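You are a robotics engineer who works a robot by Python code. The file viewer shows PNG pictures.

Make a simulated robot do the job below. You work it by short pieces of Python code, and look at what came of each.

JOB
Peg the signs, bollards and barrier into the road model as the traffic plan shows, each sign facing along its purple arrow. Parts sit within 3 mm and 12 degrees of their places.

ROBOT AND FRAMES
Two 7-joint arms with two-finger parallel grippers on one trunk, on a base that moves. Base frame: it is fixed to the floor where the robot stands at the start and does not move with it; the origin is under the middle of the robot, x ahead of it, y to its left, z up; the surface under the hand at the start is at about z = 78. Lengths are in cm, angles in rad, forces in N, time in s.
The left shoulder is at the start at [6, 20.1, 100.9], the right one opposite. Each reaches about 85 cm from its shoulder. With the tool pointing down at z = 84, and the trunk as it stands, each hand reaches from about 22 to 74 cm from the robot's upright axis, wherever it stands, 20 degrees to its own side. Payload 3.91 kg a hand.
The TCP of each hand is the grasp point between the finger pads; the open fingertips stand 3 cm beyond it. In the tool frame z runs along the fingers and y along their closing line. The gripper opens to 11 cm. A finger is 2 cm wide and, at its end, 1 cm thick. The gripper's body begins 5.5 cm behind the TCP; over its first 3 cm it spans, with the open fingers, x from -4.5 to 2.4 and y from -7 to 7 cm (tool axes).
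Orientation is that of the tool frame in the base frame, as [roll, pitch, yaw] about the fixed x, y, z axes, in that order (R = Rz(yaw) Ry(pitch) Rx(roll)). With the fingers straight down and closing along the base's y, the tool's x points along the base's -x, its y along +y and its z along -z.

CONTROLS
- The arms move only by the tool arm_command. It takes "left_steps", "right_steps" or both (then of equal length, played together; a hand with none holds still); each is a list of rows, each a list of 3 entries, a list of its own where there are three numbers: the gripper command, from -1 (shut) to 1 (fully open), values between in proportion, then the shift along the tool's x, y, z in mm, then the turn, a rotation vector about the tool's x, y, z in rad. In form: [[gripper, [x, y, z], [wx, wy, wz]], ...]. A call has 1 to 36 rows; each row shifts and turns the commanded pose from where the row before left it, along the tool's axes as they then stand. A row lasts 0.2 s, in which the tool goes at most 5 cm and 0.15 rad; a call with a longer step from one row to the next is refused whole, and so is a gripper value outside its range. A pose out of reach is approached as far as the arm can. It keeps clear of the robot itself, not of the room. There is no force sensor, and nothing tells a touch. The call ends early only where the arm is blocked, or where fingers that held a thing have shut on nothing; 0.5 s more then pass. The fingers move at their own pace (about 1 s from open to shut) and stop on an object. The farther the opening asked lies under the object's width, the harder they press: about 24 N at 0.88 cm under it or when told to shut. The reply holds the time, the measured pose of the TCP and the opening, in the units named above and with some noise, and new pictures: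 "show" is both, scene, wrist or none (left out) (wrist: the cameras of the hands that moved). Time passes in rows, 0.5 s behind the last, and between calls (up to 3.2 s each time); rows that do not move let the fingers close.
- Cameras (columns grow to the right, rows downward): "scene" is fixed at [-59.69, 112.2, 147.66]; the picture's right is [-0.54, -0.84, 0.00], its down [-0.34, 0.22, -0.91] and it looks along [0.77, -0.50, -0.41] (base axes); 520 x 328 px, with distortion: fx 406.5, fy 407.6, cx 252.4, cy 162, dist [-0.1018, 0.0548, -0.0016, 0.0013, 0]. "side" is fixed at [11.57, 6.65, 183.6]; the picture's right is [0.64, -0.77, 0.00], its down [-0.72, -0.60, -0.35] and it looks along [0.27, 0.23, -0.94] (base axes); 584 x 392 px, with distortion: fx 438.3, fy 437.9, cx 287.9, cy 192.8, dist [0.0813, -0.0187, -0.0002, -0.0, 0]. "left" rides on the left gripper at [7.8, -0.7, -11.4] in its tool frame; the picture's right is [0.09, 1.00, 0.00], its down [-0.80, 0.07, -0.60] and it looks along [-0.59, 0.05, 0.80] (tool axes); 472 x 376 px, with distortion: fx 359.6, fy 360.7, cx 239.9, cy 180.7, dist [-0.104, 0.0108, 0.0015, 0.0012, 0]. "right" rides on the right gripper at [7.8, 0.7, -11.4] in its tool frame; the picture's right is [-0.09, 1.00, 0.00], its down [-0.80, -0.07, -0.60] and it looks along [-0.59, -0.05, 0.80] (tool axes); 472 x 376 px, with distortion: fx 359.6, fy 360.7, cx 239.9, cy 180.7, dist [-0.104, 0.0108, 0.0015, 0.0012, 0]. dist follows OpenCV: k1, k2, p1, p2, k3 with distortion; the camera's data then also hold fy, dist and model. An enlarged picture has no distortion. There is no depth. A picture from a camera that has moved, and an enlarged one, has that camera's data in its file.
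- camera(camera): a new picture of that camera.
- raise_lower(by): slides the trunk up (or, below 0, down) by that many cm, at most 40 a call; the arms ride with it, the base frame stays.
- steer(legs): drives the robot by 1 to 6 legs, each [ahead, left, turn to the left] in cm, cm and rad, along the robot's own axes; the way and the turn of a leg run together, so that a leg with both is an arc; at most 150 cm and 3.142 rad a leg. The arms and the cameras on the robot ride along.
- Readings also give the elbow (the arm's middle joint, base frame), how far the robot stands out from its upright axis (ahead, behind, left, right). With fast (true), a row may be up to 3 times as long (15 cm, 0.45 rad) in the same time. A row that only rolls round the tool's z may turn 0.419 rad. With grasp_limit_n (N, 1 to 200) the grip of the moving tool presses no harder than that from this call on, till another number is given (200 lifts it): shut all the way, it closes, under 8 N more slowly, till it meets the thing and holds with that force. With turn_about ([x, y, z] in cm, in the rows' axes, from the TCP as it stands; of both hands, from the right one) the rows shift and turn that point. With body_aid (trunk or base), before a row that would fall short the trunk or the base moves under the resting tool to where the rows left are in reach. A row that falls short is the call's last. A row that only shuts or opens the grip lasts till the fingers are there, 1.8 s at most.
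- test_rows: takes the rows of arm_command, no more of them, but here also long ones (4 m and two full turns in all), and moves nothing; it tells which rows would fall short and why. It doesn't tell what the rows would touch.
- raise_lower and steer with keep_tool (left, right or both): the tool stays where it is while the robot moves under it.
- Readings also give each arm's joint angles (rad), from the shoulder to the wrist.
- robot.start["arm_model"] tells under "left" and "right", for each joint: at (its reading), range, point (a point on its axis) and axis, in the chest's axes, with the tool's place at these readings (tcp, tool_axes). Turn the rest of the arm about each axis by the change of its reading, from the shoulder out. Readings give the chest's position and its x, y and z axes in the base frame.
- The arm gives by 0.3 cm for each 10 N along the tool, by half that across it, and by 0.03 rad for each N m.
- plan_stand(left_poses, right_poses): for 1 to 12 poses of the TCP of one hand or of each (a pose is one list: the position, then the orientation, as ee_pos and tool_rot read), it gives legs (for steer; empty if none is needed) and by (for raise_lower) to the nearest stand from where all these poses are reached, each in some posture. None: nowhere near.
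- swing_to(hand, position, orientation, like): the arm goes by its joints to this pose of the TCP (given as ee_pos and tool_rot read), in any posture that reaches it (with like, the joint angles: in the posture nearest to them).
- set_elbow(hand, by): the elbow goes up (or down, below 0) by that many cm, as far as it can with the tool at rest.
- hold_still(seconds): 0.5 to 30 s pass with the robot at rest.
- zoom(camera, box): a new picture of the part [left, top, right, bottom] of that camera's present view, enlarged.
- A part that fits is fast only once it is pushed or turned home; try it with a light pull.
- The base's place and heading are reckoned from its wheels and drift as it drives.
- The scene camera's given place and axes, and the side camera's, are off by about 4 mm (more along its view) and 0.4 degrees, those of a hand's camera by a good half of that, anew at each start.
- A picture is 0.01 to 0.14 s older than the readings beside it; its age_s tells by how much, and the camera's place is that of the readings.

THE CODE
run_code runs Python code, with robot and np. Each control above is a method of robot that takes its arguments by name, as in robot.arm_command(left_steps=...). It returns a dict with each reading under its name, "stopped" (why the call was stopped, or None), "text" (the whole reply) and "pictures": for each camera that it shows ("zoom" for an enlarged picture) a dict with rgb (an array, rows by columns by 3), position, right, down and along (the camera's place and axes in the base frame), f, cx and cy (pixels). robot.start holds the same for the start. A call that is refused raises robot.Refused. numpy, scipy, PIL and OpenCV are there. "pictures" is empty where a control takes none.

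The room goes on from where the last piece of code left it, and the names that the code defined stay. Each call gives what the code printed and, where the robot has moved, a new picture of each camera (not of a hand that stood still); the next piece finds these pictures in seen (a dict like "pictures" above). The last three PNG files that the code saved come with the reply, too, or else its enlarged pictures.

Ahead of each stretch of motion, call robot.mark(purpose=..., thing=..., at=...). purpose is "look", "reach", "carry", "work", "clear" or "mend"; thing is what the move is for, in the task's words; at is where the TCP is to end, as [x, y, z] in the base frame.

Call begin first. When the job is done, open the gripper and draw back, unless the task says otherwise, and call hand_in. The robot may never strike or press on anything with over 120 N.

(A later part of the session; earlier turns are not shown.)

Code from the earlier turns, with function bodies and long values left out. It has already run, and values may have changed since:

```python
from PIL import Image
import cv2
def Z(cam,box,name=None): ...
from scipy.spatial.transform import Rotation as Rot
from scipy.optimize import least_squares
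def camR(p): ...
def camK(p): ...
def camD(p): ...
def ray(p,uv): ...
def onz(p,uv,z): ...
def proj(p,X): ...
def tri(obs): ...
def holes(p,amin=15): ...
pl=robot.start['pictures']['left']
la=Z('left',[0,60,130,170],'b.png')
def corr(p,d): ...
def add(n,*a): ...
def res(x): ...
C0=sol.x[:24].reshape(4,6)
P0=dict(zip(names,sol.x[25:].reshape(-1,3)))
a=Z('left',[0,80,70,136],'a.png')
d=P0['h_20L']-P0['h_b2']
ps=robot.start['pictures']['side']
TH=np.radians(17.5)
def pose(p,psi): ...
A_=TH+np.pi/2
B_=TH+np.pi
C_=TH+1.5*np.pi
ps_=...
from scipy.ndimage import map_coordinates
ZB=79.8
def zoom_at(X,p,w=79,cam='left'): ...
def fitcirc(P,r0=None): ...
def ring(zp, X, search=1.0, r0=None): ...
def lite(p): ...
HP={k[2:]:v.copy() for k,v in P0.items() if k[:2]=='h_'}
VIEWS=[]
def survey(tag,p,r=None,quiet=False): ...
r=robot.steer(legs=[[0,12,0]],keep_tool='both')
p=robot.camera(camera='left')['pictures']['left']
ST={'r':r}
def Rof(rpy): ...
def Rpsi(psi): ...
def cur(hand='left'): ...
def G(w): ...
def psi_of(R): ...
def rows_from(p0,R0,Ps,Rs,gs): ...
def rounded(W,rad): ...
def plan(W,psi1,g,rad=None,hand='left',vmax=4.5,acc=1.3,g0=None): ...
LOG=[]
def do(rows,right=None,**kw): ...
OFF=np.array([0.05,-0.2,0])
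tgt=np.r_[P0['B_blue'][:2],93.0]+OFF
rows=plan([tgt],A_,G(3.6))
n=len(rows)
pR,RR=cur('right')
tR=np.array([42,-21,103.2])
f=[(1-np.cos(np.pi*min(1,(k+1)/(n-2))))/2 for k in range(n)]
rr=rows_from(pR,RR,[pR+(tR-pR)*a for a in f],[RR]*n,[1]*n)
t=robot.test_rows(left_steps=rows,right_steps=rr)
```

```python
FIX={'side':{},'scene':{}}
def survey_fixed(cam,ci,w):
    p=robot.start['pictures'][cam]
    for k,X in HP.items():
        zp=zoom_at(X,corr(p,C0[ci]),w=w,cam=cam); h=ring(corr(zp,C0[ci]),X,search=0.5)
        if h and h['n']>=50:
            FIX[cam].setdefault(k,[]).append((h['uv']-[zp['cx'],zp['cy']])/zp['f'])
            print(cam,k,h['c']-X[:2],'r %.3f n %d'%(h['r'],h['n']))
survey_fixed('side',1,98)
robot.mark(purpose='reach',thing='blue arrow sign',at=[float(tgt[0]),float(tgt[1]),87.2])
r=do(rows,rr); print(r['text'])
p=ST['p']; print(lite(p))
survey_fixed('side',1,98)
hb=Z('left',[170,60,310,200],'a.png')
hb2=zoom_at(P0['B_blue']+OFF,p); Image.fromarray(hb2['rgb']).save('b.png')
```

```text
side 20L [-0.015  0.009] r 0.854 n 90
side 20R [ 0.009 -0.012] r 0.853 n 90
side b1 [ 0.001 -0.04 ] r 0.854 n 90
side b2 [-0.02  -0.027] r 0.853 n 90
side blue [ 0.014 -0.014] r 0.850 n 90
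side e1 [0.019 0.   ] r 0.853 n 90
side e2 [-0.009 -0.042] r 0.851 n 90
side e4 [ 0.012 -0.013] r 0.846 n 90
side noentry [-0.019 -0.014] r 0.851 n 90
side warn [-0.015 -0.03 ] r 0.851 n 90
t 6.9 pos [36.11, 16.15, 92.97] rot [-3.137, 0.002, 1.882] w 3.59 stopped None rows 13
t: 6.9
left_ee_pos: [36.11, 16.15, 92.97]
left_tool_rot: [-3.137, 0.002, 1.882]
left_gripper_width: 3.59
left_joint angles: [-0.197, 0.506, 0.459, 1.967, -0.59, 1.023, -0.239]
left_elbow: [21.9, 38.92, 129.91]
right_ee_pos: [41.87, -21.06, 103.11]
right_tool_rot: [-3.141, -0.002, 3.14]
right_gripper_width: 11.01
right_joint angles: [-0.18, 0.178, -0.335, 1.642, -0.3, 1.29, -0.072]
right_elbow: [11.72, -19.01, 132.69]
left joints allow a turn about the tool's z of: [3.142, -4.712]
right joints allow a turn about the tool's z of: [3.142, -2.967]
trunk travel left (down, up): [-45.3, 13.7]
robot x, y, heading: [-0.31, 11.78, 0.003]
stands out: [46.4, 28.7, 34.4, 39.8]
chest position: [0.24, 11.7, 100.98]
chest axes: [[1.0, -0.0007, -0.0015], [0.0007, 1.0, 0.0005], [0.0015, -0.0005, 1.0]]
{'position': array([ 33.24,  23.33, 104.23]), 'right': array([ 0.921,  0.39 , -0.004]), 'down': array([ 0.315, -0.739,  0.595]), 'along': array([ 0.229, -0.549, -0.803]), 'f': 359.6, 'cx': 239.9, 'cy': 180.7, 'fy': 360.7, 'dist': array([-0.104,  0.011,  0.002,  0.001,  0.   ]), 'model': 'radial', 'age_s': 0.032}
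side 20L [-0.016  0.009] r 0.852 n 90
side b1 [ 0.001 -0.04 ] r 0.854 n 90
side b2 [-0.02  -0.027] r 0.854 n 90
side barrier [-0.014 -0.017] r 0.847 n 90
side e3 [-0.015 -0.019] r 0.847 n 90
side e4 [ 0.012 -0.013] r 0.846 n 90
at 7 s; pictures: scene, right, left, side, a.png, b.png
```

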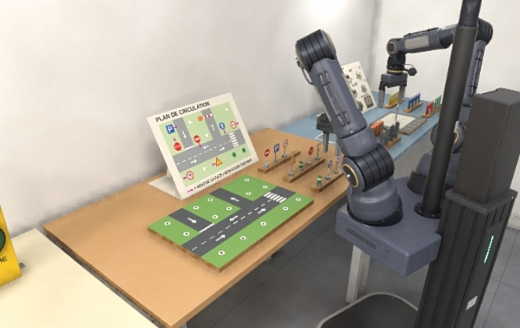

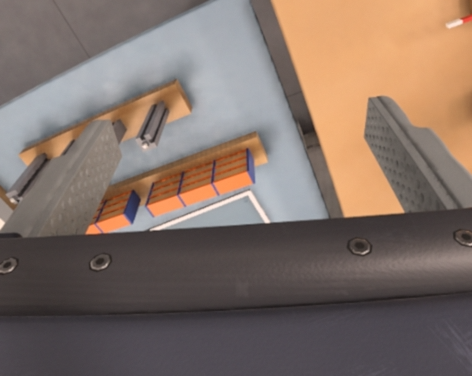

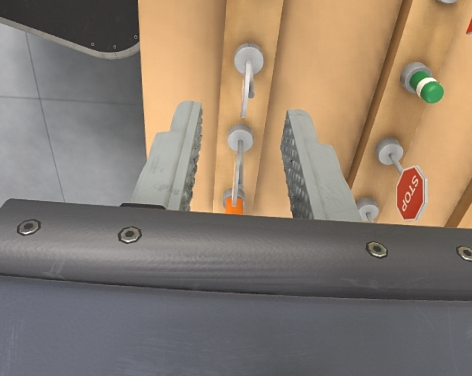

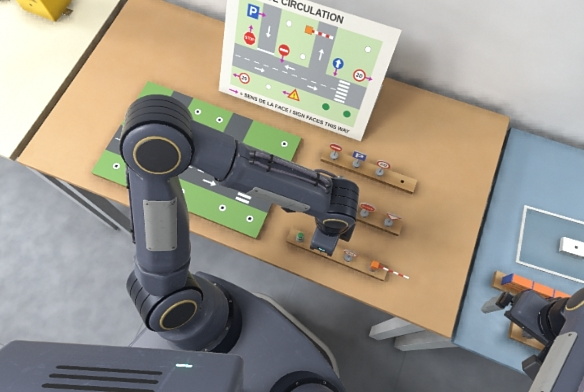

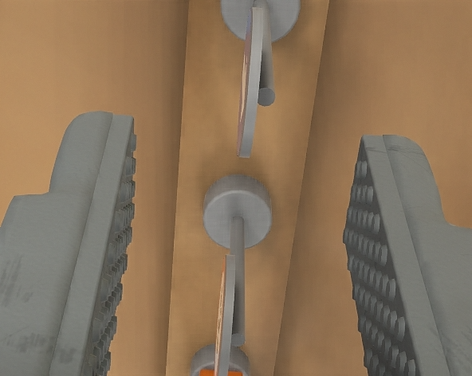

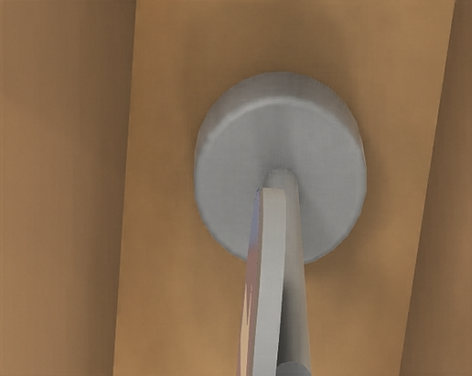

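```python
AM=robot.start['arm_model']['left']
def fk(q):
    p=np.array(AM['tcp'],float);R=np.array(AM['tool_axes'],float).T
    for i in range(6,-1,-1):
        a=np.array(AM['axis'][i],float);a/=np.linalg.norm(a);o=np.array(AM['point'][i])
        Q=Rot.from_rotvec(a*(q[i]-AM['at'][i])).as_matrix();p=o+Q@(p-o);R=Q@R
    return p,R
def fkw(r):
    p,R=fk(r['left_joint angles']);Cx=np.array(r['chest axes']).T
    b=np.r_[r['robot x, y, heading'][:2],0]+Cx@[0,0,100.9]
    return b+Cx@p,Cx@R
CP=np.array([7.8,-0.7,-11.4]); al=np.array([-0.5912,0.0531,0.8048]);al/=np.linalg.norm(al)
ri=np.array([0.0894,0.996,0]);ri-=al*(ri@al);ri/=np.linalg.norm(ri); CR=np.array([ri,np.cross(al,ri),al]); print(CR)
def tool_from_cam(p):
    R=camR(p).T@CR; return p['position']-R@CP,R
for rr_,pp in [(VIEWS[0]['r'],VIEWS[0]['p']),(VIEWS[1]['r'],VIEWS[1]['p']),(r,p),(r,seen['left']),(r,hb2)]:
    Rr=Rof(rr_['left_tool_rot']); a,Ra=fkw(rr_); b,Rb=tool_from_cam(pp)
    print(rr_['left_ee_pos'],'fk',a,1000*Rot.from_matrix(Ra@Rr.T).as_rotvec(),'cam',b,pp['position']-Rr@CP,1000*Rot.from_matrix(Rb@Rr.T).as_rotvec())
f1=Z('left',[150,92,229,155],'a.png');f2=Z('left',[262,100,341,163],'b.png')
im=Image.fromarray(pl['rgb']); o=Image.new('RGB',(960,480))
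o.paste(im.crop((75,85,135,145)).resize((480,480),Image.BICUBIC),(0,0));o.paste(im.crop((345,105,405,165)).resize((480,480),Image.BICUBIC),(480,0));o.save('c.png')
hover0=dict(r=r,p=p,hb=hb,hb2=hb2)
```

```text
[[ 0.089  0.996 -0.   ]
 [-0.802  0.072 -0.594]
 [-0.591  0.053  0.805]]
[36.69, 47.62, 103.74] fk [ 36.744  47.308 103.991] [ 1.771 -3.161 -0.623] cam [ 36.933  47.627 103.821] [ 36.908  47.617 103.803] [ 1.513 -2.199 -0.906]
[36.89, 47.16, 103.87] fk [ 36.32   47.157 103.971] [ 1.901 -0.185 -0.799] cam [ 36.978  47.095 103.819] [ 36.968  47.107 103.813] [ 0.025 -0.79  -1.638]
[36.11, 16.15, 92.97] fk [35.638 16.104 93.072] [ 2.991 -2.315 -0.186] cam [36.263 16.08  92.846] [36.252 16.081 92.843] [-0.01  -1.234 -0.426]
[36.11, 16.15, 92.97] fk [35.638 16.104 93.072] [ 2.991 -2.315 -0.186] cam [36.263 16.08  92.846] [36.252 16.081 92.843] [-0.01  -1.234 -0.426]
[36.11, 16.15, 92.97] fk [35.638 16.104 93.072] [ 2.991 -2.315 -0.186] cam [36.263 16.08  92.846] [36.252 16.081 92.843] [-0.01  -1.234 -0.426]
at 7 s; pictures: a.png, b.png, c.png
```

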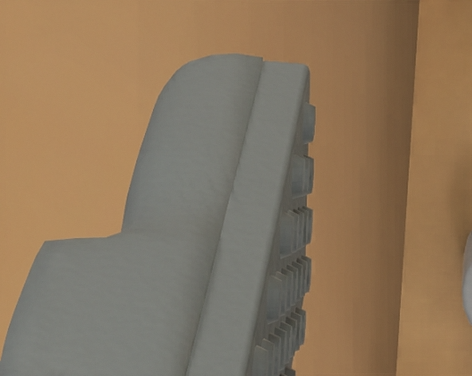

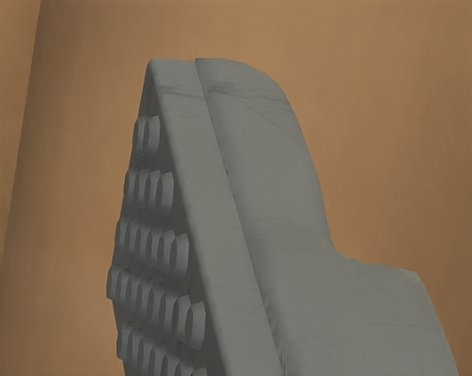

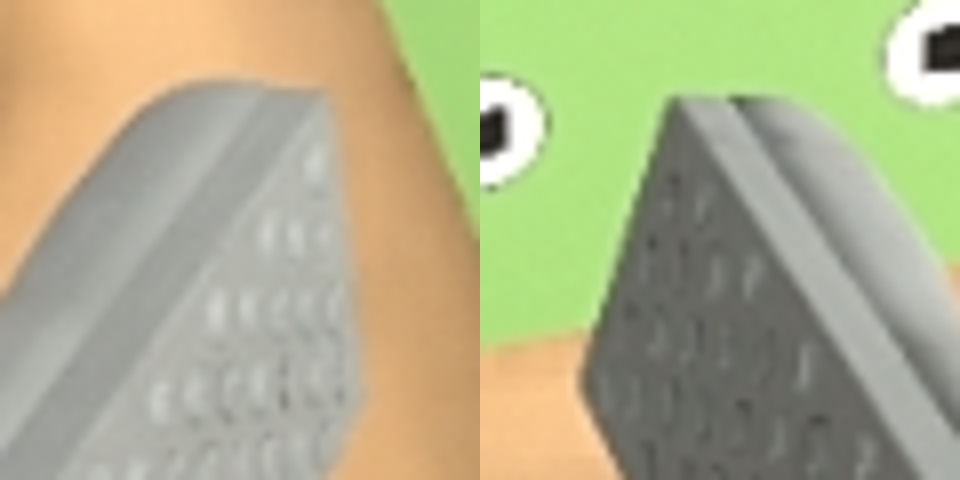

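```python
HE=np.zeros(6)
def intool(p,he=None):
    he=HE if he is None else he
    q=dict(p);R=CR@Rot.from_rotvec(he[3:]).as_matrix().T;q['right'],q['down'],q['along']=R;q['position']=CP+he[:3];return q
def inworld(p,T,he=None):
    q=intool(p,he);q['position']=T[0]+T[1]@q['position']
    for k in('right','down','along'): q[k]=T[1]@q[k]
    return q
FING=[(lite(f1),(309,66),-1,3.59),(lite(f2),(149,59),1,3.59),(lite(pl),(115.5,95.75),-1,11.02),(lite(pl),(368.5,116.5),1,11.02),(lite(la),(419,137),-1,11.02)]
for q,uv,s,w in FING: print(onz(intool(q),uv,3.0),s*w/2)
print(onz(intool(f1),(263,60),3),onz(intool(f2),(196,59),3))
def toolpose(r=None,p=None):
    r=r or ST['r'];p=p or ST['p']
    Rr=Rof(r['left_tool_rot']);b,Rb=tool_from_cam(p)
    a=p['position']-Rr@CP
    return 0.88*a+0.12*np.array(r['left_ee_pos']),Rr
def greyness(im):
    im=im.astype(float);return (im.max(2)-im.min(2))/(im.max(2)+5)
from scipy.spatial import ConvexHull
def cyl_outline(q,c,zb,zt,rad,n=120):
    # silhouette of an upright cylinder: near arc at zb, far arc at zt
    d=q['position'][:2]-c[:2];a0=np.arctan2(d[1],d[0]);lim=np.arccos(min(1,rad/np.linalg.norm(d)))
    a1=a0+np.linspace(-lim,lim,n//2);a2=a0+np.linspace(lim,2*np.pi-lim,n//2)
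    a=np.r_[a1,a2];z=np.r_[np.full(n//2,zb),np.full(n//2,zt)]
    P=lambda a:proj(q,np.c_[c[0]+rad*np.cos(a),c[1]+rad*np.sin(a),z])
    U=P(a);T=P(a+1e-3)-U;N=np.c_[T[:,1],-T[:,0]];N/=np.linalg.norm(N,axis=1,keepdims=True)
    if ((U-U.mean(0))*N).sum()<0:N=-N
    return U,N
def fitbase(q,c,zb,h,rad,free=(0,1),spans=(30,10,5),name=None):
    # q: zoom picture in some frame; zb bottom of foot; zb+h top of foot
    S_=cv2.GaussianBlur(greyness(q['rgb']),(0,0),0.8);x=np.array([c[0],c[1],zb,h,rad],float);free=list(free)
    for sp in spans:
        U,N=cyl_outline(q,x[:2],x[2],x[2]+x[3],x[4]);t=np.arange(-sp,sp+.1,.25);E=np.zeros_like(U);ok=np.zeros(len(U),bool)
        for i in range(len(U)):
            L_=U[i]+t[:,None]*N[i];v=map_coordinates(S_,[L_[:,1],L_[:,0]],order=1,mode='nearest')
            g=v[8:]-v[:-8];j=g.argmax()
            if g[j]>0.08 and 0<j<len(g)-1 and v[max(0,j-8)]<0.25: E[i]=L_[j+4];ok[i]=True
        def f(y):
            z=x.copy();z[free]=y;U,N=cyl_outline(q,z[:2],z[2],z[2]+z[3],z[4]);return ((E-U)*N).sum(1)[ok]
        s=least_squares(f,x[free],loss='cauchy',f_scale=max(0.5,sp/12));x[free]=s.x
    inl=np.abs(s.fun)<1.5
    if name:
        im=q['rgb'].copy();U,N=cyl_outline(q,x[:2],x[2],x[2]+x[3],x[4])
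        for u in U[::2]: cv2.circle(im,(int(round(u[0])),int(round(u[1]))),1,(255,0,0),-1)
        Image.fromarray(im).save(name)
    return x,int(inl.sum()),round(float(s.fun[inl].std()),2)
T=toolpose();print(T[0])
q=inworld(hb2,T);c=onz(q,(281,182),80.7);print(c)
print(fitbase(q,c,79.8,0.9,1.0,free=(0,1,3,4),name='a.png'))
q=inworld(hb,T)
print('post top',[onz(q,(267,97),z) for z in (86,86.5,87)])
print('plate far',[onz(q,[(239,156),(251,157)],z) for z in (86.5,)])
qt=intool(hb);print('tool: post',onz(qt,[(258,96),(276,98)],6.4),'plate',onz(qt,[(239,156),(251,157)],6.4))
for k in('B_20b','B_stop'):
    zp=zoom_at(P0[k]+OFF,p);print(k,P0[k],fitbase(inworld(zp,T),P0[k]+OFF,79.8,0.9,1.0,free=(0,1,3,4),spans=(45,15,5),name='b.png'))
```

```text
[ 1.24  -1.772  3.   ] -1.795
[1.25  1.958 3.   ] 1.795
[ 1.268 -5.503  3.   ] -5.51
[1.275 5.645 3.   ] 5.51
[ 1.244 -5.481  3.   ] -5.51
[ 1.257 -2.107  3.   ] [1.281 2.303 3.   ]
[36.235 16.09  92.858]
[36.655 16.521 80.7  ]
(array([36.647, 16.504, 79.8  ,  0.895,  0.982]), 108, 0.32)
post top [array([36.752, 16.4  , 86.   ]), array([36.655, 16.59 , 86.5  ]), array([36.559, 16.78 , 87.   ])]
plate far [array([[36.649, 15.199, 86.5  ],
       [36.884, 15.275, 86.5  ]])]
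tool: post [[0.346 0.407 6.4  ]
 [0.336 0.765 6.4  ]] plate [[-0.982  0.153  6.4  ]
 [-0.982  0.4    6.4  ]]
B_20b [38.119 10.451 80.511] (array([38.508, 10.681, 79.8  ,  0.904,  0.982]), 110, 0.25)
B_stop [49.558 14.052 80.524] (array([49.764, 14.286, 79.8  ,  0.922,  0.979]), 104, 0.26)
at 7 s; pictures: a.png, b.png
```

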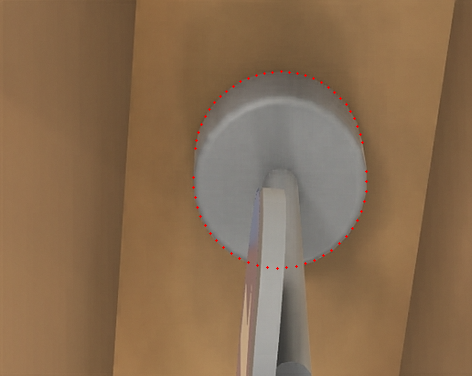

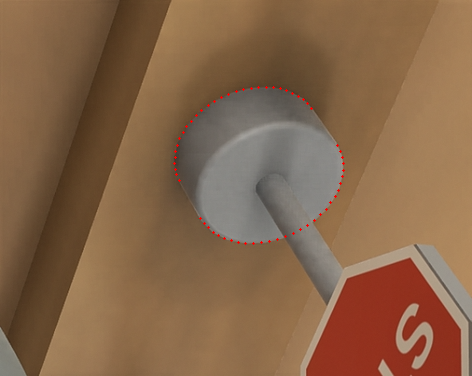

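```python
print(onz(intool(pl),[(120,135.1),(357.1,151.4)],3.0))
HE=np.array([-0.15,-0.09,0.15,0,0,0.0])
FEET=[]
def foot(k,X=None,name=None,zb=None,rec=True):
    T=toolpose();X=P0[k]+np.array([0.2,0.05,0]) if X is None else np.array(X);X=np.r_[X[:2],80.4]
    zp=zoom_at(X,inworld(ST['p'],T));q=inworld(zp,T)
    x,n,sd=fitbase(q,X,ZB if zb is None else zb,0.9,0.985,free=(0,1,4),spans=(45,15,5),name=name)
    c=np.r_[x[:2],x[2]+0.45];nn=(proj(q,c)-[zp['cx'],zp['cy']])/zp['f']
    if rec and n>50: FEET.append(dict(k=k,log=len(LOG)-1,n=nn,rad=x[4]))
    print('foot',k,x,n,sd,'in tool',T[1].T@(c-T[0]));return x[:2]
U_=np.array([np.cos(TH),np.sin(TH),0]);V_=np.array([-np.sin(TH),np.cos(TH),0])
c=foot('B_blue');foot('B_20b');foot('B_stop')
g=np.r_[c,87.0]-0.125*U_
print(g)
def cur(hand='left'):
    if hand=='left': return toolpose()
    r=ST['r']; return np.array(r[hand+'_ee_pos'],float),Rof(r[hand+'_tool_rot'])
r=do(plan([g],A_,G(2.4)))
print(toolpose()[0],fkw(r)[0])
c=foot('B_blue',c,name='b.png')
hb=Z('left',[180,65,320,205],'a.png')
```

```text
[[-0.674 -5.494  3.   ]
 [-0.562  5.632  3.   ]]
foot B_blue [36.587 16.376 79.8    0.9    0.976] 107 0.3 in tool [ 0.19   0.481 12.605]
foot B_20b [38.435 10.587 79.8    0.9    0.975] 111 0.25 in tool [-5.887  0.468 12.618]
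foot B_stop [49.629 14.165 79.8    0.9    0.978] 106 0.35 in tool [-5.908 12.22  12.564]
[36.468 16.339 87.   ]
t 8.4 pos [36.45, 16.21, 87.16] rot [3.14, -0.006, 1.873] w 2.36 stopped None rows 5
[36.473 16.256 87.19 ] [35.963 16.373 87.256]
foot B_blue [36.531 16.317 79.8    0.9    0.975] 101 0.34 in tool [-0.001  0.062  6.941]
at 8 s; pictures: scene, left, side, b.png, a.png
```

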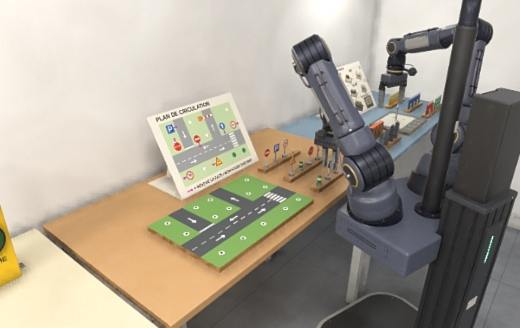

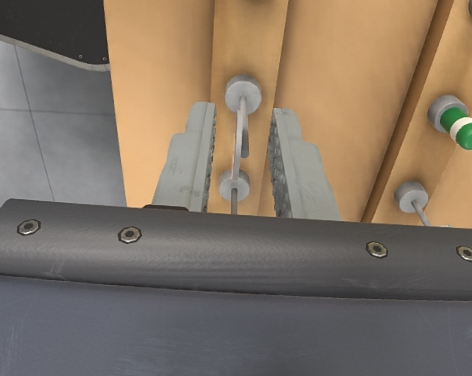

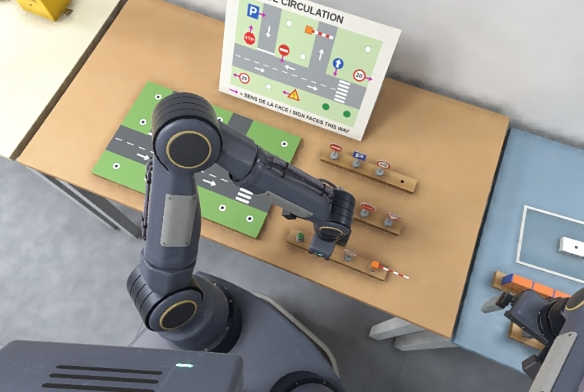

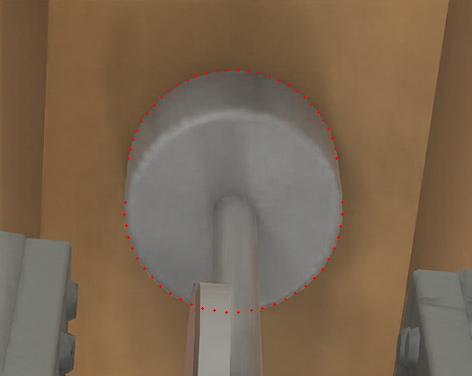

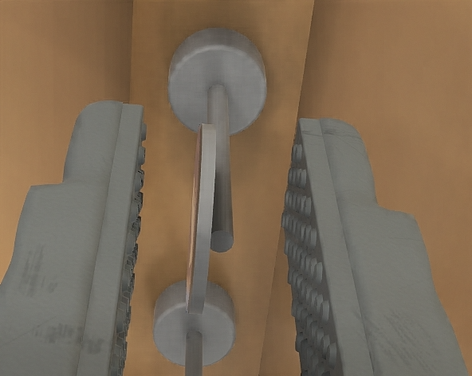

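```python
def cmdpose(upto=None):
    p=np.array([36.968,47.107,103.813]);R=Rof(VIEWS[1]['r']['left_tool_rot'])
    for rows,_,_ in LOG[:upto]:
        for g_,d,w in rows: p=p+R@np.array(d)/10;R=R@Rot.from_rotvec(w).as_matrix()
    return p,R
def track(i=None):
    i=len(LOG)-1 if i is None else i
    pc,Rc=cmdpose(i+1);pm,Rm=toolpose(LOG[i][1],LOG[i][2])
    print('  cmd',pc,'meas-cmd',pm-pc,'fk-cmd',fkw(LOG[i][1])[0]-pc,'rot err',1000*Rot.from_matrix(Rm@Rc.T).as_rotvec())
r=do([[-1,[0,0,0],[0,0,0]]])
for i in range(len(LOG)): track(i)
c=foot('B_blue',c,name='b.png',rec=False)
hb=Z('left',[180,65,320,205],'a.png')
```

```text
t 9.3 pos [36.44, 16.23, 87.2] rot [3.134, 0.001, 1.873] w 0.48 stopped None rows 1
  cmd [36.422 16.066 92.943] meas-cmd [-0.187  0.023 -0.085] fk-cmd [-0.783  0.038  0.129] rot err [-3.299  3.769  5.766]
  cmd [36.678 16.334 87.087] meas-cmd [-0.205 -0.077  0.103] fk-cmd [-0.715  0.039  0.169] rot err [2.909 4.032 2.545]
  cmd [36.678 16.334 87.087] meas-cmd [-0.233 -0.045  0.134] fk-cmd [-0.748  0.048  0.228] rot err [-1.998 -3.773  2.531]
foot B_blue [36.524 16.311 79.8    0.9    0.976] 77 0.4 in tool [0.005 0.029 6.971]
at 9 s; pictures: scene, left, side, b.png, a.png
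```

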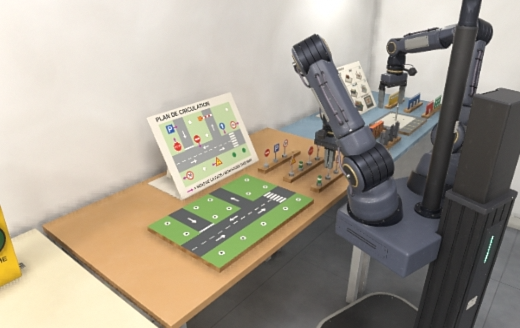

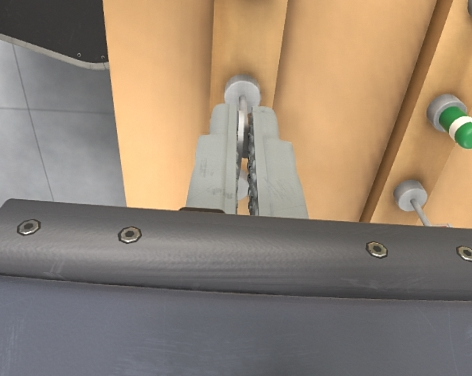

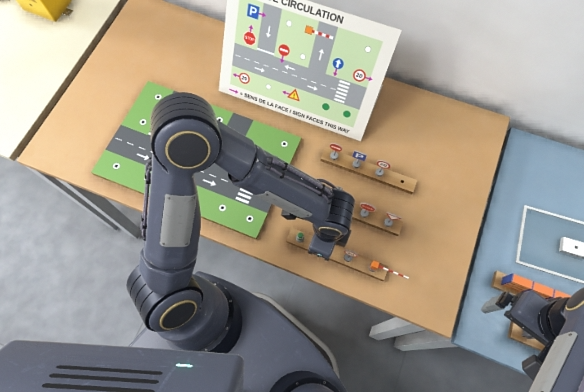

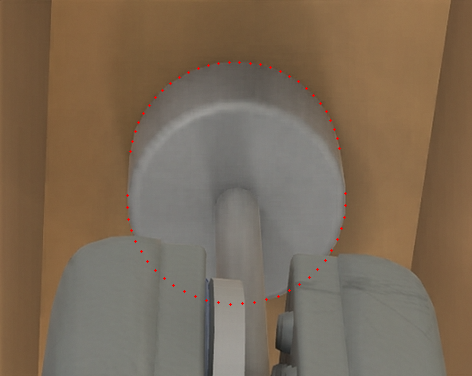

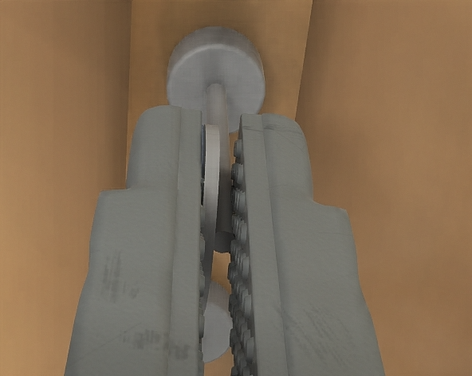

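```python
for rows,rr_,pp in LOG:
    R0_=Rpsi(A_); e=lambda R:1000*Rot.from_matrix(R@R0_.T).as_rotvec()
    print('read',e(Rof(rr_['left_tool_rot'])),'fk',e(fkw(rr_)[1]),'cam',e(tool_from_cam(pp)[1]),pp['position'],rr_['left_joint angles'],rr_['chest axes'][2],rr_['left_elbow'])
```

```text
read [-3.299  3.769  5.766] fk [-0.314  1.445  5.583] cam [-3.312  2.536  5.338] [ 33.24  23.33 104.23] [-0.197, 0.506, 0.459, 1.967, -0.59, 1.023, -0.239] [0.0015, -0.0005, 1.0] [21.9, 38.92, 129.91]
read [ 6.202  0.275 -3.234] fk [ 7.288  0.692 -0.988] cam [ 4.357  0.122 -4.2  ] [33.49 23.43 98.64] [-0.206, 0.627, 0.377, 2.018, -0.71, 0.869, -0.169] [0.0016, -0.0005, 1.0] [25.52, 37.48, 128.16]
read [ 1.317 -7.544 -3.225] fk [ 2.812 -6.563 -4.052] cam [ 0.155 -5.744 -3.706] [33.37 23.52 98.61] [-0.206, 0.621, 0.377, 2.025, -0.714, 0.86, -0.168] [0.0016, -0.0005, 1.0] [25.32, 37.32, 128.11]
at 9 s; pictures: none, as the robot has not moved
```

```python
GRASP=dict(T=toolpose(),log=len(LOG)-1)
def vrows(dzs,g=-1,dxy=(0,0),R=None):
    R=toolpose()[1] if R is None else R
    return [[float(g),[float(v) for v in R.T@np.array([dxy[0]*(i==0),dxy[1]*(i==0),dz])*10],[0,0,0]] for i,dz in enumerate(dzs)]
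robot.mark(purpose='carry',thing='blue arrow sign',at=[42.9,46.8,87.2])
r=do(vrows([0.3,0.6,1.0,1.6,1.6,0.9]));track()
print(toolpose()[0])
hb=Z('left',[180,65,320,205],'a.png')
hz=Z('left',[203,62,282,125],'b.png')
X=toolpose()[0]-[0,0,6]
sz=zoom_at(X,corr(robot.start['pictures']['scene'],C0[0]),w=60,cam='scene');Image.fromarray(sz['rgb']).save('c.png')
```

```text
t 10.9 pos [36.42, 16.3, 93.26] rot [3.136, -0.001, 1.875] w 0.48 stopped None rows 6
  cmd [36.701 16.322 93.087] meas-cmd [-0.068 -0.156  0.099] fk-cmd [-0.627 -0.027  0.205] rot err [-0.679 -1.271  4.531]
[36.633 16.166 93.186]
at 11 s; pictures: scene, left, side, a.png, b.png, c.png
```

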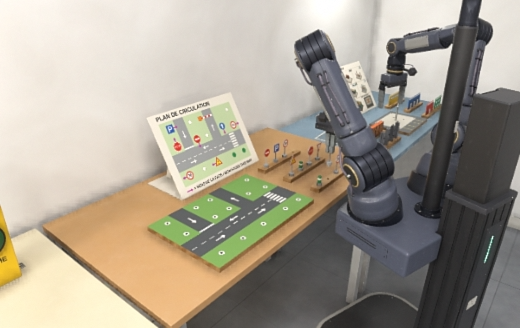

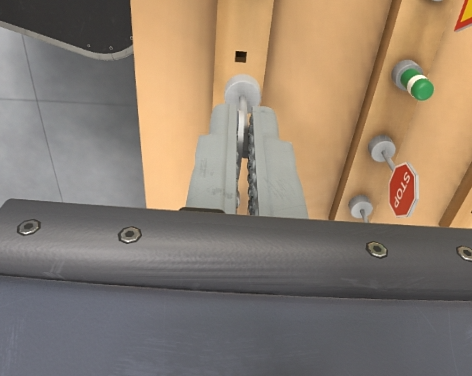

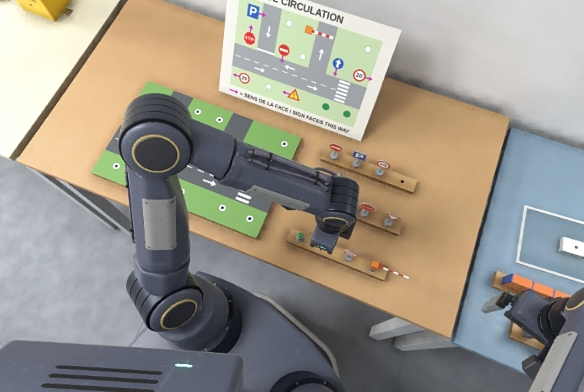

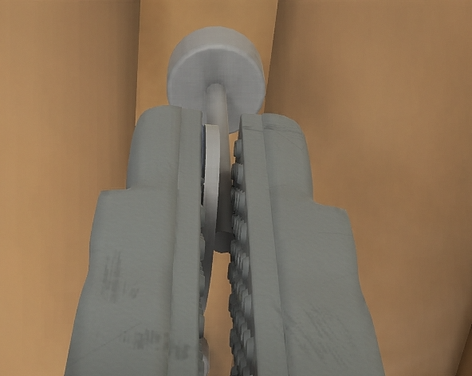

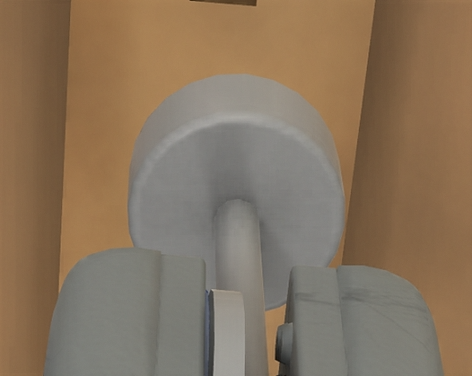

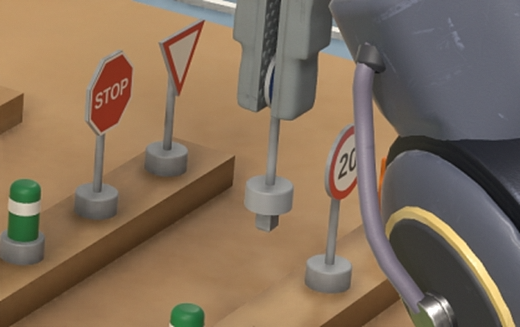

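```python
def sqhole(q,X,name=None):
    g=np.arange(-1.0,1.0,0.01);gu,gv=np.meshgrid(g,g)
    W=np.array(X)+gu.reshape(-1,1)*U_+gv.reshape(-1,1)*V_;uv=proj(q,W)
    b=map_coordinates(q['rgb'][...,0].astype(float),[uv[:,1],uv[:,0]],order=1,mode='nearest').reshape(gu.shape)
    m=(b<0.75*np.median(b)).astype(np.uint8);n,lab,st,ce=cv2.connectedComponentsWithStats(m);i=1+st[1:,4].argmax()
    c=np.array(X)+(ce[i][0]*0.01-1)*U_+(ce[i][1]*0.01-1)*V_
    if name: Image.fromarray(q['rgb']).save(name)
    return c,np.sqrt(st[i,4])*0.01,cv2.minAreaRect(np.argwhere(lab==i)[:,::-1].astype(np.float32))
def held(Lz,name=None,c0=(0,0.05),rad=0.976):
    # foot of the held part, its bottom Lz along the tool; returns x,y in the tool frame
    T=(np.array([0,0,Lz]),Rpsi(0.0))
    X=np.array([c0[0],-c0[1],0.6]);zp=zoom_at(X,inworld(ST['p'],T));q=inworld(zp,T)
    x,n,sd=fitbase(q,X,0,0.9,rad,free=(0,1),spans=(45,15,5),name=name)
    print('held foot',x[0].round(3),(-x[1]).round(3),n,sd);return np.array([x[0],-x[1],Lz])
Lz=GRASP['T'][0][2]-ZB;print(Lz)
fh=held(Lz,'a.png')
T=toolpose();X=np.r_[c,ZB];zp=zoom_at(X,inworld(ST['p'],T));q=inworld(zp,T)
hc,sz_,rc=sqhole(q,X,'b.png');print(hc,sz_,rc,'foot world',T[0]+T[1]@fh)
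RH=[dict(k='B_blue',log=len(LOG)-1,n=(proj(q,hc)-[zp['cx'],zp['cy']])/zp['f'])]
foot('B_stop')
```

```text
7.420635204974033
held foot 0.006 0.029 83 0.44
[36.629 16.245 79.8  ] 0.7839642849007855 ((108.0, 90.5), (77.0, 78.0), 90.0) foot world [36.696 16.2   85.766]
foot B_stop [49.714 14.032 79.8    0.9    0.981] 104 0.33 in tool [-5.967 11.769 12.996]
at 11 s; pictures: a.png, b.png
```

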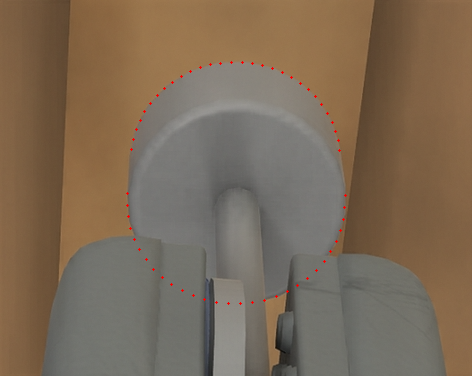

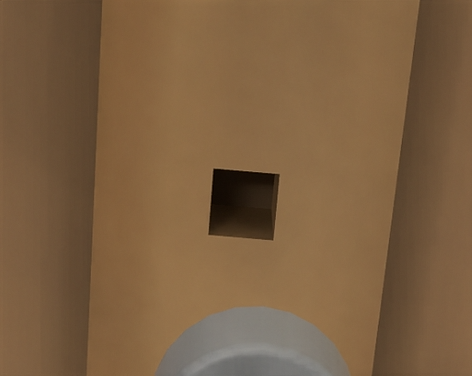

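```python
def toolpose(r=None,p=None):
    r=r or ST['r'];p=p or ST['p']
    Rr=Rof(r['left_tool_rot']);b,Rb=tool_from_cam(p);a,Ra=fkw(r)
    # joint model, its slow bias taken from the readings at nearby poses
    ws=[];ds=[];es=[]
    for _,r2,p2_ in LOG:
        a2,Ra2=fkw(r2);R2=Rof(r2['left_tool_rot']);b2,Rb2=tool_from_cam(p2_)
        d=np.linalg.norm(a2-a)+10*np.linalg.norm(np.array(r2['left_joint angles'])-r['left_joint angles'])
        ws.append(np.exp(-(d/14)**2)+1e-9);ds.append((b2+r2['left_ee_pos'])/2-a2)
        es.append((Rot.from_matrix(R2@Ra2.T).as_rotvec()+Rot.from_matrix(Rb2@Ra2.T).as_rotvec())/2)
    a=a+np.average(ds,0,ws);Ra=Rot.from_rotvec(np.average(es,0,ws)).as_matrix()@Ra
    return 0.8*a+0.1*b+0.1*np.array(r['left_ee_pos']),Rot.from_matrix([Rr,Ra,Rb]).mean([.5,.25,.25]).as_matrix()
for i in range(len(LOG)): track(i)
ROFF=Rot.from_rotvec([0,0,0.003]).as_matrix()
def cur(hand='left'):
    if hand=='left': return toolpose()[0],ROFF@cmdpose()[1]
    r=ST['r']; return np.array(r[hand+'_ee_pos'],float),Rof(r[hand+'_tool_rot'])
tgt=np.array([42.92,46.75,93.0])
r=do(plan([tgt],A_,-1));track()
p=ST['p'];V=survey('blue_hover',inworld(p,toolpose()),r);V['log']=len(LOG)-1
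fh=held(Lz,'a.png')
survey_fixed('side',1,98)
```

```text
cmd [36.422 16.066 92.943] meas-cmd [-0.271 -0.024  0.015] fk-cmd [-0.783  0.038  0.129] rot err [-3.007  3.268  5.629]
  cmd [36.678 16.334 87.087] meas-cmd [-0.213 -0.068  0.076] fk-cmd [-0.715  0.039  0.169] rot err [2.248 4.343 2.79 ]
  cmd [36.678 16.334 87.087] meas-cmd [-0.246 -0.055  0.13 ] fk-cmd [-0.748  0.048  0.228] rot err [-2.383 -2.833  2.133]
  cmd [36.701 16.322 93.087] meas-cmd [-0.131 -0.109  0.111] fk-cmd [-0.627 -0.027  0.205] rot err [-2.352 -1.89   3.978]
t 14.1 pos [42.97, 46.8, 92.91] rot [-3.137, -0.001, 1.872] w 0.48 stopped None rows 11
  cmd [43.142 46.84  92.889] meas-cmd [-0.163 -0.091 -0.011] fk-cmd [-0.653 -0.03   0.117] rot err [ 0.031  4.074 -1.182]
blue_hover b1 [28.652 42.373] d [0.545 0.228] r 0.848 n 90 sd 0.005
blue_hover b2 [30.897 35.325] d [0.523 0.31 ] r 0.848 n 90 sd 0.005
blue_hover blue [43.221 47.015] d [0.446 0.254] r 0.849 n 90 sd 0.005
blue_hover e4 [52.061 42.067] d [0.386 0.311] r 0.844 n 90 sd 0.006
held foot 0.006 0.026 83 0.5
side 20R [ 0.009 -0.013] r 0.853 n 90
side b1 [ 0.001 -0.04 ] r 0.854 n 90
side b2 [-0.02  -0.027] r 0.853 n 90
side barrier [-0.021  0.001] r 0.838 n 51
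side blue [ 0.014 -0.014] r 0.850 n 90
side e1 [0.019 0.001] r 0.853 n 90
side e2 [-0.009 -0.042] r 0.851 n 90
side e4 [ 0.012 -0.013] r 0.846 n 90
side noentry [-0.019 -0.014] r 0.850 n 90
side warn [-0.015 -0.03 ] r 0.851 n 90
at 14 s; pictures: scene, left, side, a.png
```

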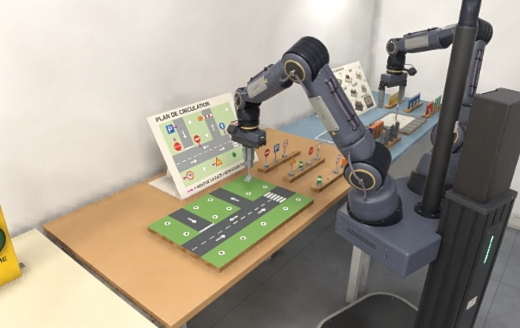

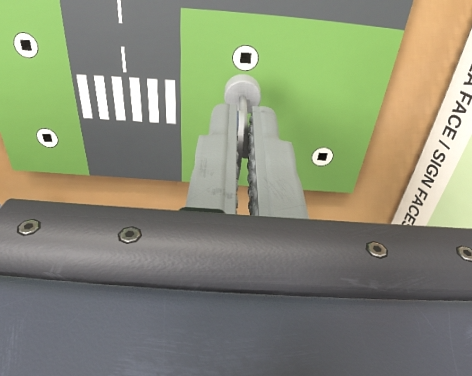

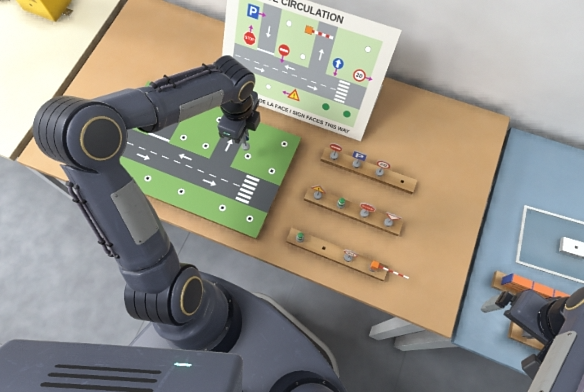

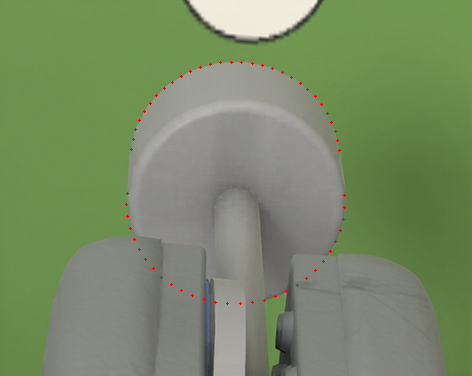

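```python
survey_fixed('scene',0,87)
FING2=[(q,uv,s,w,1,sg) for (q,uv,s,w),sg in zip(FING,(0.001,0.001,0.002,0.002,0.002))]+[(lite(pl),(120,135.1),-1,11.02,-1,0.003),(lite(pl),(357.1,151.4),1,11.02,-1,0.003)]
def normed(q,uv): return cv2.undistortPoints(np.array(uv,float).reshape(-1,1,2),camK(q),camD(q)).reshape(2)
def rv(w): return cv2.Rodrigues(np.array(w,float))[0]
def pn(X,T,he):
    Xc=((np.atleast_2d(X)-T[0])@T[1]-CP-he[:3])@(CR@rv(he[3:]).T).T;return Xc[:,:2]/Xc[:,2:]
def BA():
    global HE,HP,ZB,FP,VT
    hk=list(HP);fkeys=sorted({f['k'] for f in FEET});views={}
    for i,V in enumerate(VIEWS):
        key=V.get('log',-1-i)
        T=toolpose(LOG[key][1],LOG[key][2]) if key>=0 else ((np.array(V['r']['left_ee_pos'])+tool_from_cam(V['p'])[0])/2,Rof(V['r']['left_tool_rot']))
        views.setdefault(key,dict(T=T,o=[]))['o']+=[('h',hk.index(k),o['n'],0.0002 if o['cnt']>80 else 0.0006) for k,o in V['obs'].items()]
    for f,t in [(f,'f') for f in FEET]+[(f,'r') for f in RH]:
        views.setdefault(f['log'],dict(T=toolpose(LOG[f['log']][1],LOG[f['log']][2]),o=[]))['o'].append((t,fkeys.index(f['k']),f['n'],0.001))
    vk=[k for k in views if views[k]['o']];fn=[normed(f[0],f[1]) for f in FING2]
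    fx={c:(np.array([hk.index(k) for k in FIX[c]]),np.array([np.median(v,0) for v in FIX[c].values()]),camR(robot.start['pictures'][c]),robot.start['pictures'][c]['position']) for c in FIX}
    nh,nf=len(hk),len(fkeys)
    def un(x): return x[:6],x[6:18].reshape(2,6),x[18:21],x[21],x[22:22+2*nh].reshape(-1,2),x[22+2*nh:22+2*nh+2*nf].reshape(-1,2),x[22+2*nh+2*nf:].reshape(-1,6)
    def res(x):
        he,C,fg,zb,H,F,D=un(x);H3=np.c_[H,np.full(nh,zb)]
        r=[he[:3]/0.22,he[3:]/0.004,(C[:,:3]/0.5).ravel(),(C[:,3:]/0.007).ravel(),(fg-[0.95,0.05,3.0])/[0.08,0.05,0.08]]
        for c,d,sg in(('scene',C[0],0.0002),('side',C[1],0.00006)):
            i,n,R,o=fx[c];Xc=(H3[i]-o-d[:3])@(R@rv(d[3:]).T).T;r.append(((Xc[:,:2]/Xc[:,2:]-n)/sg).ravel())
        for f,n in zip(FING2,fn): r.append((pn([f[4]*fg[0],f[2]*(f[3]/2+fg[1]),fg[2]],(np.zeros(3),np.eye(3)),he)[0]-n)/f[5])
        for k,d in zip(vk,D):
            v=views[k];T=(v['T'][0]+d[:3],rv(d[3:])@v['T'][1])
            X=np.array([H3[i] if t=='h' else [*F[i],zb+(0.45 if t=='f' else 0)] for t,i,_,_ in v['o']])
            r.append(((pn(X,T,he)-np.array([o[2] for o in v['o']]))/np.array([[o[3]] for o in v['o']])).ravel())
            r.append(d/([.4,.4,.08,.001,.001,.005] if k==-1 else [.07,.07,.07,.001,.001,.001]))
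        return np.concatenate(r)
    x0=np.r_[HE,C0[0],C0[1],[0.95,.05,3],ZB,np.array([HP[k][:2] for k in hk]).ravel(),np.array([P0[k][:2] for k in fkeys]).ravel(),np.zeros(6*len(vk))]
    s=least_squares(res,x0,x_scale='jac');s=least_squares(res,s.x,x_scale='jac',loss='soft_l1',f_scale=2)
    he,C,fg,zb,H,F,D=un(s.x);sd=np.sqrt(np.diag(np.linalg.inv(s.jac.T@s.jac)))
    print('cost',round(s.cost,1),'dof',len(s.fun)-len(s.x),'HE',he[:3],1000*he[3:],'sd',sd[:3],1000*sd[3:6],'fing',fg,'zb',round(zb,3),round(sd[21],3))
    HE=he.copy();ZB=zb;HP={k:np.r_[h,zb] for k,h in zip(hk,H)};FP={k:f for k,f in zip(fkeys,F)};ST['C']=C
    VT={k:(views[k]['T'][0]+d[:3],rv(d[3:])@views[k]['T'][1]) for k,d in zip(vk,D)}
    return dict(zip(vk,D))
D_=BA()
for k,d in D_.items(): print(k,d[:3],1000*d[3:])
print(ST['C'])
for k in HP: print(k,HP[k],round((HP[k]-HP['b2'])@U_,3),round((HP[k]-HP['b2'])@V_,3))
print(FP)
Lz=VT[1][0][2]+0.04-ZB;print(Lz);fh=held(Lz)
T=VT[4];print(T[0],'foot',T[0]+T[1]@fh,'hole',HP['blue'])
```

```text
scene 20L [-0.093  0.025] r 0.849 n 90
scene 20R [-0.069  0.039] r 0.845 n 90
scene P [-0.077 -0.003] r 0.845 n 90
scene b1 [-0.082  0.005] r 0.847 n 90
scene b2 [-0.086  0.017] r 0.846 n 90
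scene barrier [-0.076  0.009] r 0.843 n 90
scene blue [-0.054  0.044] r 0.846 n 90
scene e1 [-0.045  0.009] r 0.848 n 90
scene e2 [-0.064 -0.009] r 0.848 n 90
scene e3 [-0.066  0.005] r 0.843 n 90
scene noentry [-0.082  0.018] r 0.849 n 90
scene stop [-0.088  0.018] r 0.848 n 90
scene warn [-0.1    0.012] r 0.847 n 90
cost 6.8 dof 77 HE [-0.275 -0.099 -0.035] [-0.916 -0.703  0.822] sd [0.043 0.023 0.093] [0.983 1.421 1.912] fing [0.945 0.076 3.002] zb 79.643 0.144
-1 [ 0.121 -0.243  0.04 ] [-0.001 -0.343 -0.296]
-2 [-0.015 -0.022 -0.039] [-0.12   0.315 -0.091]
4 [0.005 0.028 0.008] [ 0.093 -0.059  0.16 ]
0 [ 0.009 -0.014  0.001] [-0.035 -0.017 -0.029]
1 [ 0.017 -0.007  0.005] [-0.01  -0.025  0.   ]
3 [-0.027  0.021 -0.005] [0.055 0.066 0.027]
[[ 0.041  0.034 -0.269  0.003  0.007 -0.003]
 [ 0.292  0.069  0.17  -0.    -0.    -0.002]]
20L [19.462 70.563 79.643] -0.076 37.412
20R [44.085 39.133 79.643] 13.956 0.032
P [40.86  77.357 79.643] 22.374 37.457
b1 [28.524 42.034 79.643] -0.012 7.478
b2 [30.785 34.906 79.643] 0.0 0.0
barrier [46.441 59.773 79.643] 22.409 19.008
blue [43.244 46.712 79.643] 15.433 7.513
e1 [22.182 62.009 79.643] -0.054 28.436
e2 [38.347 57.193 79.643] 13.914 18.982
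e3 [44.477 65.947 79.643] 22.393 25.487
e4 [52.173 41.706 79.643] 22.443 0.054
noentry [36.381 63.374 79.643] 13.898 25.468
stop [32.762 74.792 79.643] 13.88 37.446
warn [25.042 52.967 79.643] -0.046 18.952
{'B_20b': array([38.513, 10.155]), 'B_blue': array([36.637, 16.057]), 'B_stop': array([49.934, 13.782])}
7.565672925569544
held foot -0.248 0.037 63 0.65
[42.984 46.777 92.886] foot [43.063 46.552 85.319] hole [43.244 46.712 79.643]
at 14 s; pictures: 139_zoom.png, 140_zoom.png, 141_zoom.png
```

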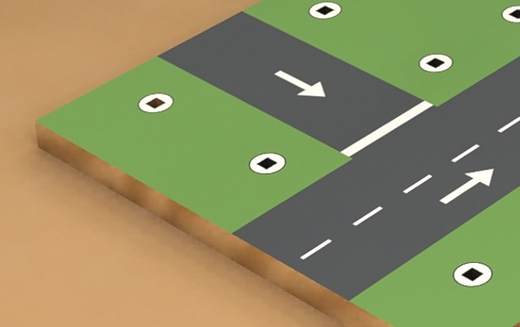

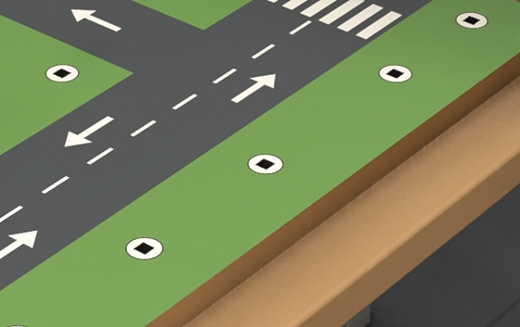

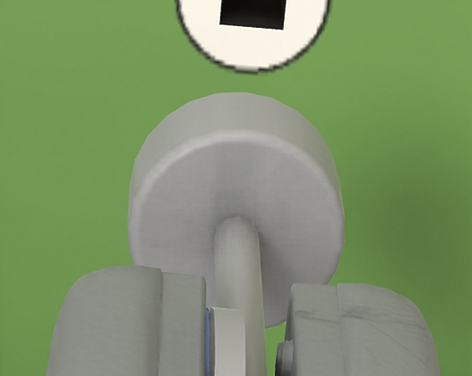

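```python
GRID={'20L':(0,37.5),'20R':(14,0),'P':(22.5,37.5),'b1':(0,7.5),'b2':(0,0),'barrier':(22.5,19),'blue':(15.5,7.5),'e1':(0,28.5),'e2':(14,19),'e3':(22.5,25.5),'e4':(22.5,0),'noentry':(14,25.5),'stop':(14,37.5),'warn':(0,19)}
def BA():
    global HE,HP,ZB,FP,VT,TH,U_,V_,A_,B_,C_
    hk=list(HP);fkeys=sorted({f['k'] for f in FEET});views={};GR=np.array([GRID[k] for k in hk],float)
    for i,V in enumerate(VIEWS):
        key=V.get('log',-1-i)
        T=toolpose(LOG[key][1],LOG[key][2]) if key>=0 else ((np.array(V['r']['left_ee_pos'])+tool_from_cam(V['p'])[0])/2,Rof(V['r']['left_tool_rot']))
        views.setdefault(key,dict(T=T,o=[]))['o']+=[('h',hk.index(k),o['n'],0.00015 if o['cnt']>80 else 0.0006) for k,o in V['obs'].items()]
    for f,t in [(f,'f') for f in FEET]+[(f,'r') for f in RH]:
        if f['log'] not in views: views[f['log']]=dict(T=toolpose(LOG[f['log']][1],LOG[f['log']][2]),o=[])
        views[f['log']]['o'].append((t,fkeys.index(f['k']),f['n'],0.001))
    vk=[k for k in views if views[k]['o']];fn=[normed(f[0],f[1]) for f in FING2]
    fx={c:(np.array([hk.index(k) for k in FIX[c]]),np.array([np.median(v,0) for v in FIX[c].values()]),camR(robot.start['pictures'][c]),robot.start['pictures'][c]['position']) for c in FIX}
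    nh,nf=len(hk),len(fkeys)
    def un(x):
        a=x[24];H=x[22:24]+GR@np.array([[np.cos(a),np.sin(a)],[-np.sin(a),np.cos(a)]])
        return x[:6],x[6:18].reshape(2,6),x[18:21],x[21],H,x[25:25+2*nf].reshape(-1,2),x[25+2*nf:].reshape(-1,6)
    def res(x):
        he,C,fg,zb,H,F,D=un(x);H3=np.c_[H,np.full(nh,zb)]
        r=[he[:3]/0.22,he[3:]/0.004,(C[:,:3]/0.5).ravel(),(C[:,3:]/0.007).ravel(),(fg-[0.95,0.05,3.0])/[0.08,0.05,0.08]]
        for c,d,sg in(('scene',C[0],0.0002),('side',C[1],0.00006)):
            i,n,R,o=fx[c];Xc=(H3[i]-o-d[:3])@(R@rv(d[3:]).T).T;r.append(((Xc[:,:2]/Xc[:,2:]-n)/sg).ravel())
        for f,n in zip(FING2,fn): r.append((pn([f[4]*fg[0],f[2]*(f[3]/2+fg[1]),fg[2]],(np.zeros(3),np.eye(3)),he)[0]-n)/f[5])
        for k,d in zip(vk,D):
            v=views[k];T=(v['T'][0]+d[:3],rv(d[3:])@v['T'][1])
            X=np.array([H3[i] if t=='h' else [*F[i],zb+(0.45 if t=='f' else 0)] for t,i,_,_ in v['o']])
            r.append(((pn(X,T,he)-np.array([o[2] for o in v['o']]))/np.array([[o[3]] for o in v['o']])).ravel())
            r.append(d/([.4,.4,.08,.001,.001,.005] if k==-1 else [.05,.05,.05,.0008,.0008,.0008]))
        return np.concatenate(r)
    x0=np.r_[HE,ST['C'].ravel(),[0.95,.05,3],ZB,HP['b2'][:2],TH,np.array([P0[k][:2] for k in fkeys]).ravel(),np.zeros(6*len(vk))]
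    s=least_squares(res,x0,x_scale='jac',max_nfev=6);s=least_squares(res,s.x,x_scale='jac',loss='soft_l1',f_scale=2,max_nfev=8)
    he,C,fg,zb,H,F,D=un(s.x);sd=np.sqrt(np.diag(np.linalg.inv(s.jac.T@s.jac)))
    print('cost',round(s.cost,1),'dof',len(s.fun)-len(s.x),'HE',he[:3],1000*he[3:],'sd',sd[:3],1000*sd[3:6],'fing',fg,'zb',round(zb,3),round(sd[21],3),'th',np.degrees(s.x[24]))
    HE=he.copy();ZB=zb;HP={k:np.r_[h,zb] for k,h in zip(hk,H)};FP={k:f for k,f in zip(fkeys,F)};ST['C']=C
    TH=s.x[24];U_=np.array([np.cos(TH),np.sin(TH),0]);V_=np.array([-np.sin(TH),np.cos(TH),0]);A_=TH+np.pi/2;B_=TH+np.pi;C_=TH+1.5*np.pi
    VT={k:(views[k]['T'][0]+d[:3],rv(d[3:])@views[k]['T'][1]) for k,d in zip(vk,D)}
    return dict(zip(vk,D))
D_=BA()
Lz=VT[1][0][2]+0.04-ZB
RAD=0.975*(VT[1][0][2]+11.4-HE[2]-ZB-0.45)/(87.19+11.25-80.25);print(Lz,RAD)
fh=held(Lz,c0=(-0.25,0.04),rad=RAD)
T=VT[4];tip=T[0]+T[1]@fh;e=HP['blue']-tip;print('to hole',e)
def vpose(tag=''):
    # hand pose relative to the model, from the holes in view
    T0=toolpose();V=survey(tag,inworld(ST['p'],T0),ST['r'],quiet=True);V['log']=len(LOG)-1
    ks=list(V['obs'])
    if not ks: print('no holes seen');return T0
    X=np.array([HP[k] for k in ks]);N=np.array([V['obs'][k]['n'] for k in ks]);sg=np.array([[0.00015 if V['obs'][k]['cnt']>80 else 0.0006] for k in ks])
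    f=lambda d:np.r_[((pn(X,(T0[0]+d[:3],rv(d[3:])@T0[1]),HE)-N)/sg).ravel(),d/[.08,.08,.05,.0008,.0008,.0008]]
    s=least_squares(f,np.zeros(6),x_scale='jac');d=s.x
    print('  vpose',[(k,V['obs'][k]['cnt']) for k in ks],'d',d[:3],1000*d[3:],'cost %.1f'%s.cost)
    return T0[0]+d[:3],rv(d[3:])@T0[1]
def drows(ds,g=-1):
    R=ROFF@cmdpose()[1]
    return [[float(g),[float(v) for v in R.T@np.array(d,float)*10],[0,0,0]] for d in ds]
dz=e[2]+1.45
r=do(drows([[e[0]*a,e[1]*a,dz*b] for a,b in zip((.4,.4,.2,0,0),(.2,.35,.27,.13,.05))]));track()
T=vpose();fh=held(Lz,'a.png',c0=fh[:2],rad=RAD);tip=T[0]+T[1]@fh;e=HP['blue']-tip
print('to hole',e,'tilt',1000*Rot.from_matrix(T[1]@GRASP['T'][1].T).as_rotvec())
def scene_zoom(X,name,w=50):
    sz=zoom_at(X,corr(robot.start['pictures']['scene'],ST['C'][0]),w=w,cam='scene');Image.fromarray(sz['rgb']).save(name);return corr(sz,ST['C'][0])
sz=scene_zoom(HP['blue']+[0,0,2],'b.png')
```

```text
cost 19.5 dof 102 HE [-0.296 -0.08  -0.04 ] [0.17  0.86  1.237] sd [0.037 0.02  0.091] [0.667 0.811 1.896] fing [0.946 0.076 3.009] zb 79.551 0.097 th 17.62254458128833
7.654028794812902 0.997173170279126
held foot -0.294 0.041 83 0.5
to hole [ 0.159  0.199 -5.668]
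t 15.4 pos [43.07, 46.89, 88.82] rot [-3.137, -0.001, 1.872] w 0.48 stopped None rows 5
  cmd [43.302 47.038 88.671] meas-cmd [-0.218 -0.147  0.136] fk-cmd [-0.69  -0.033  0.283] rot err [-0.532  3.852 -1.327]
  vpose [('b2', 90), ('e4', 90)] d [ 0.036  0.011 -0.003] [ 0.116 -0.347 -0.383] cost 0.4
held foot -0.296 0.043 50 0.61
to hole [ 0.026  0.067 -1.599] tilt [-1.714 11.053 -1.485]
at 15 s; pictures: scene, left, side, a.png, b.png
```

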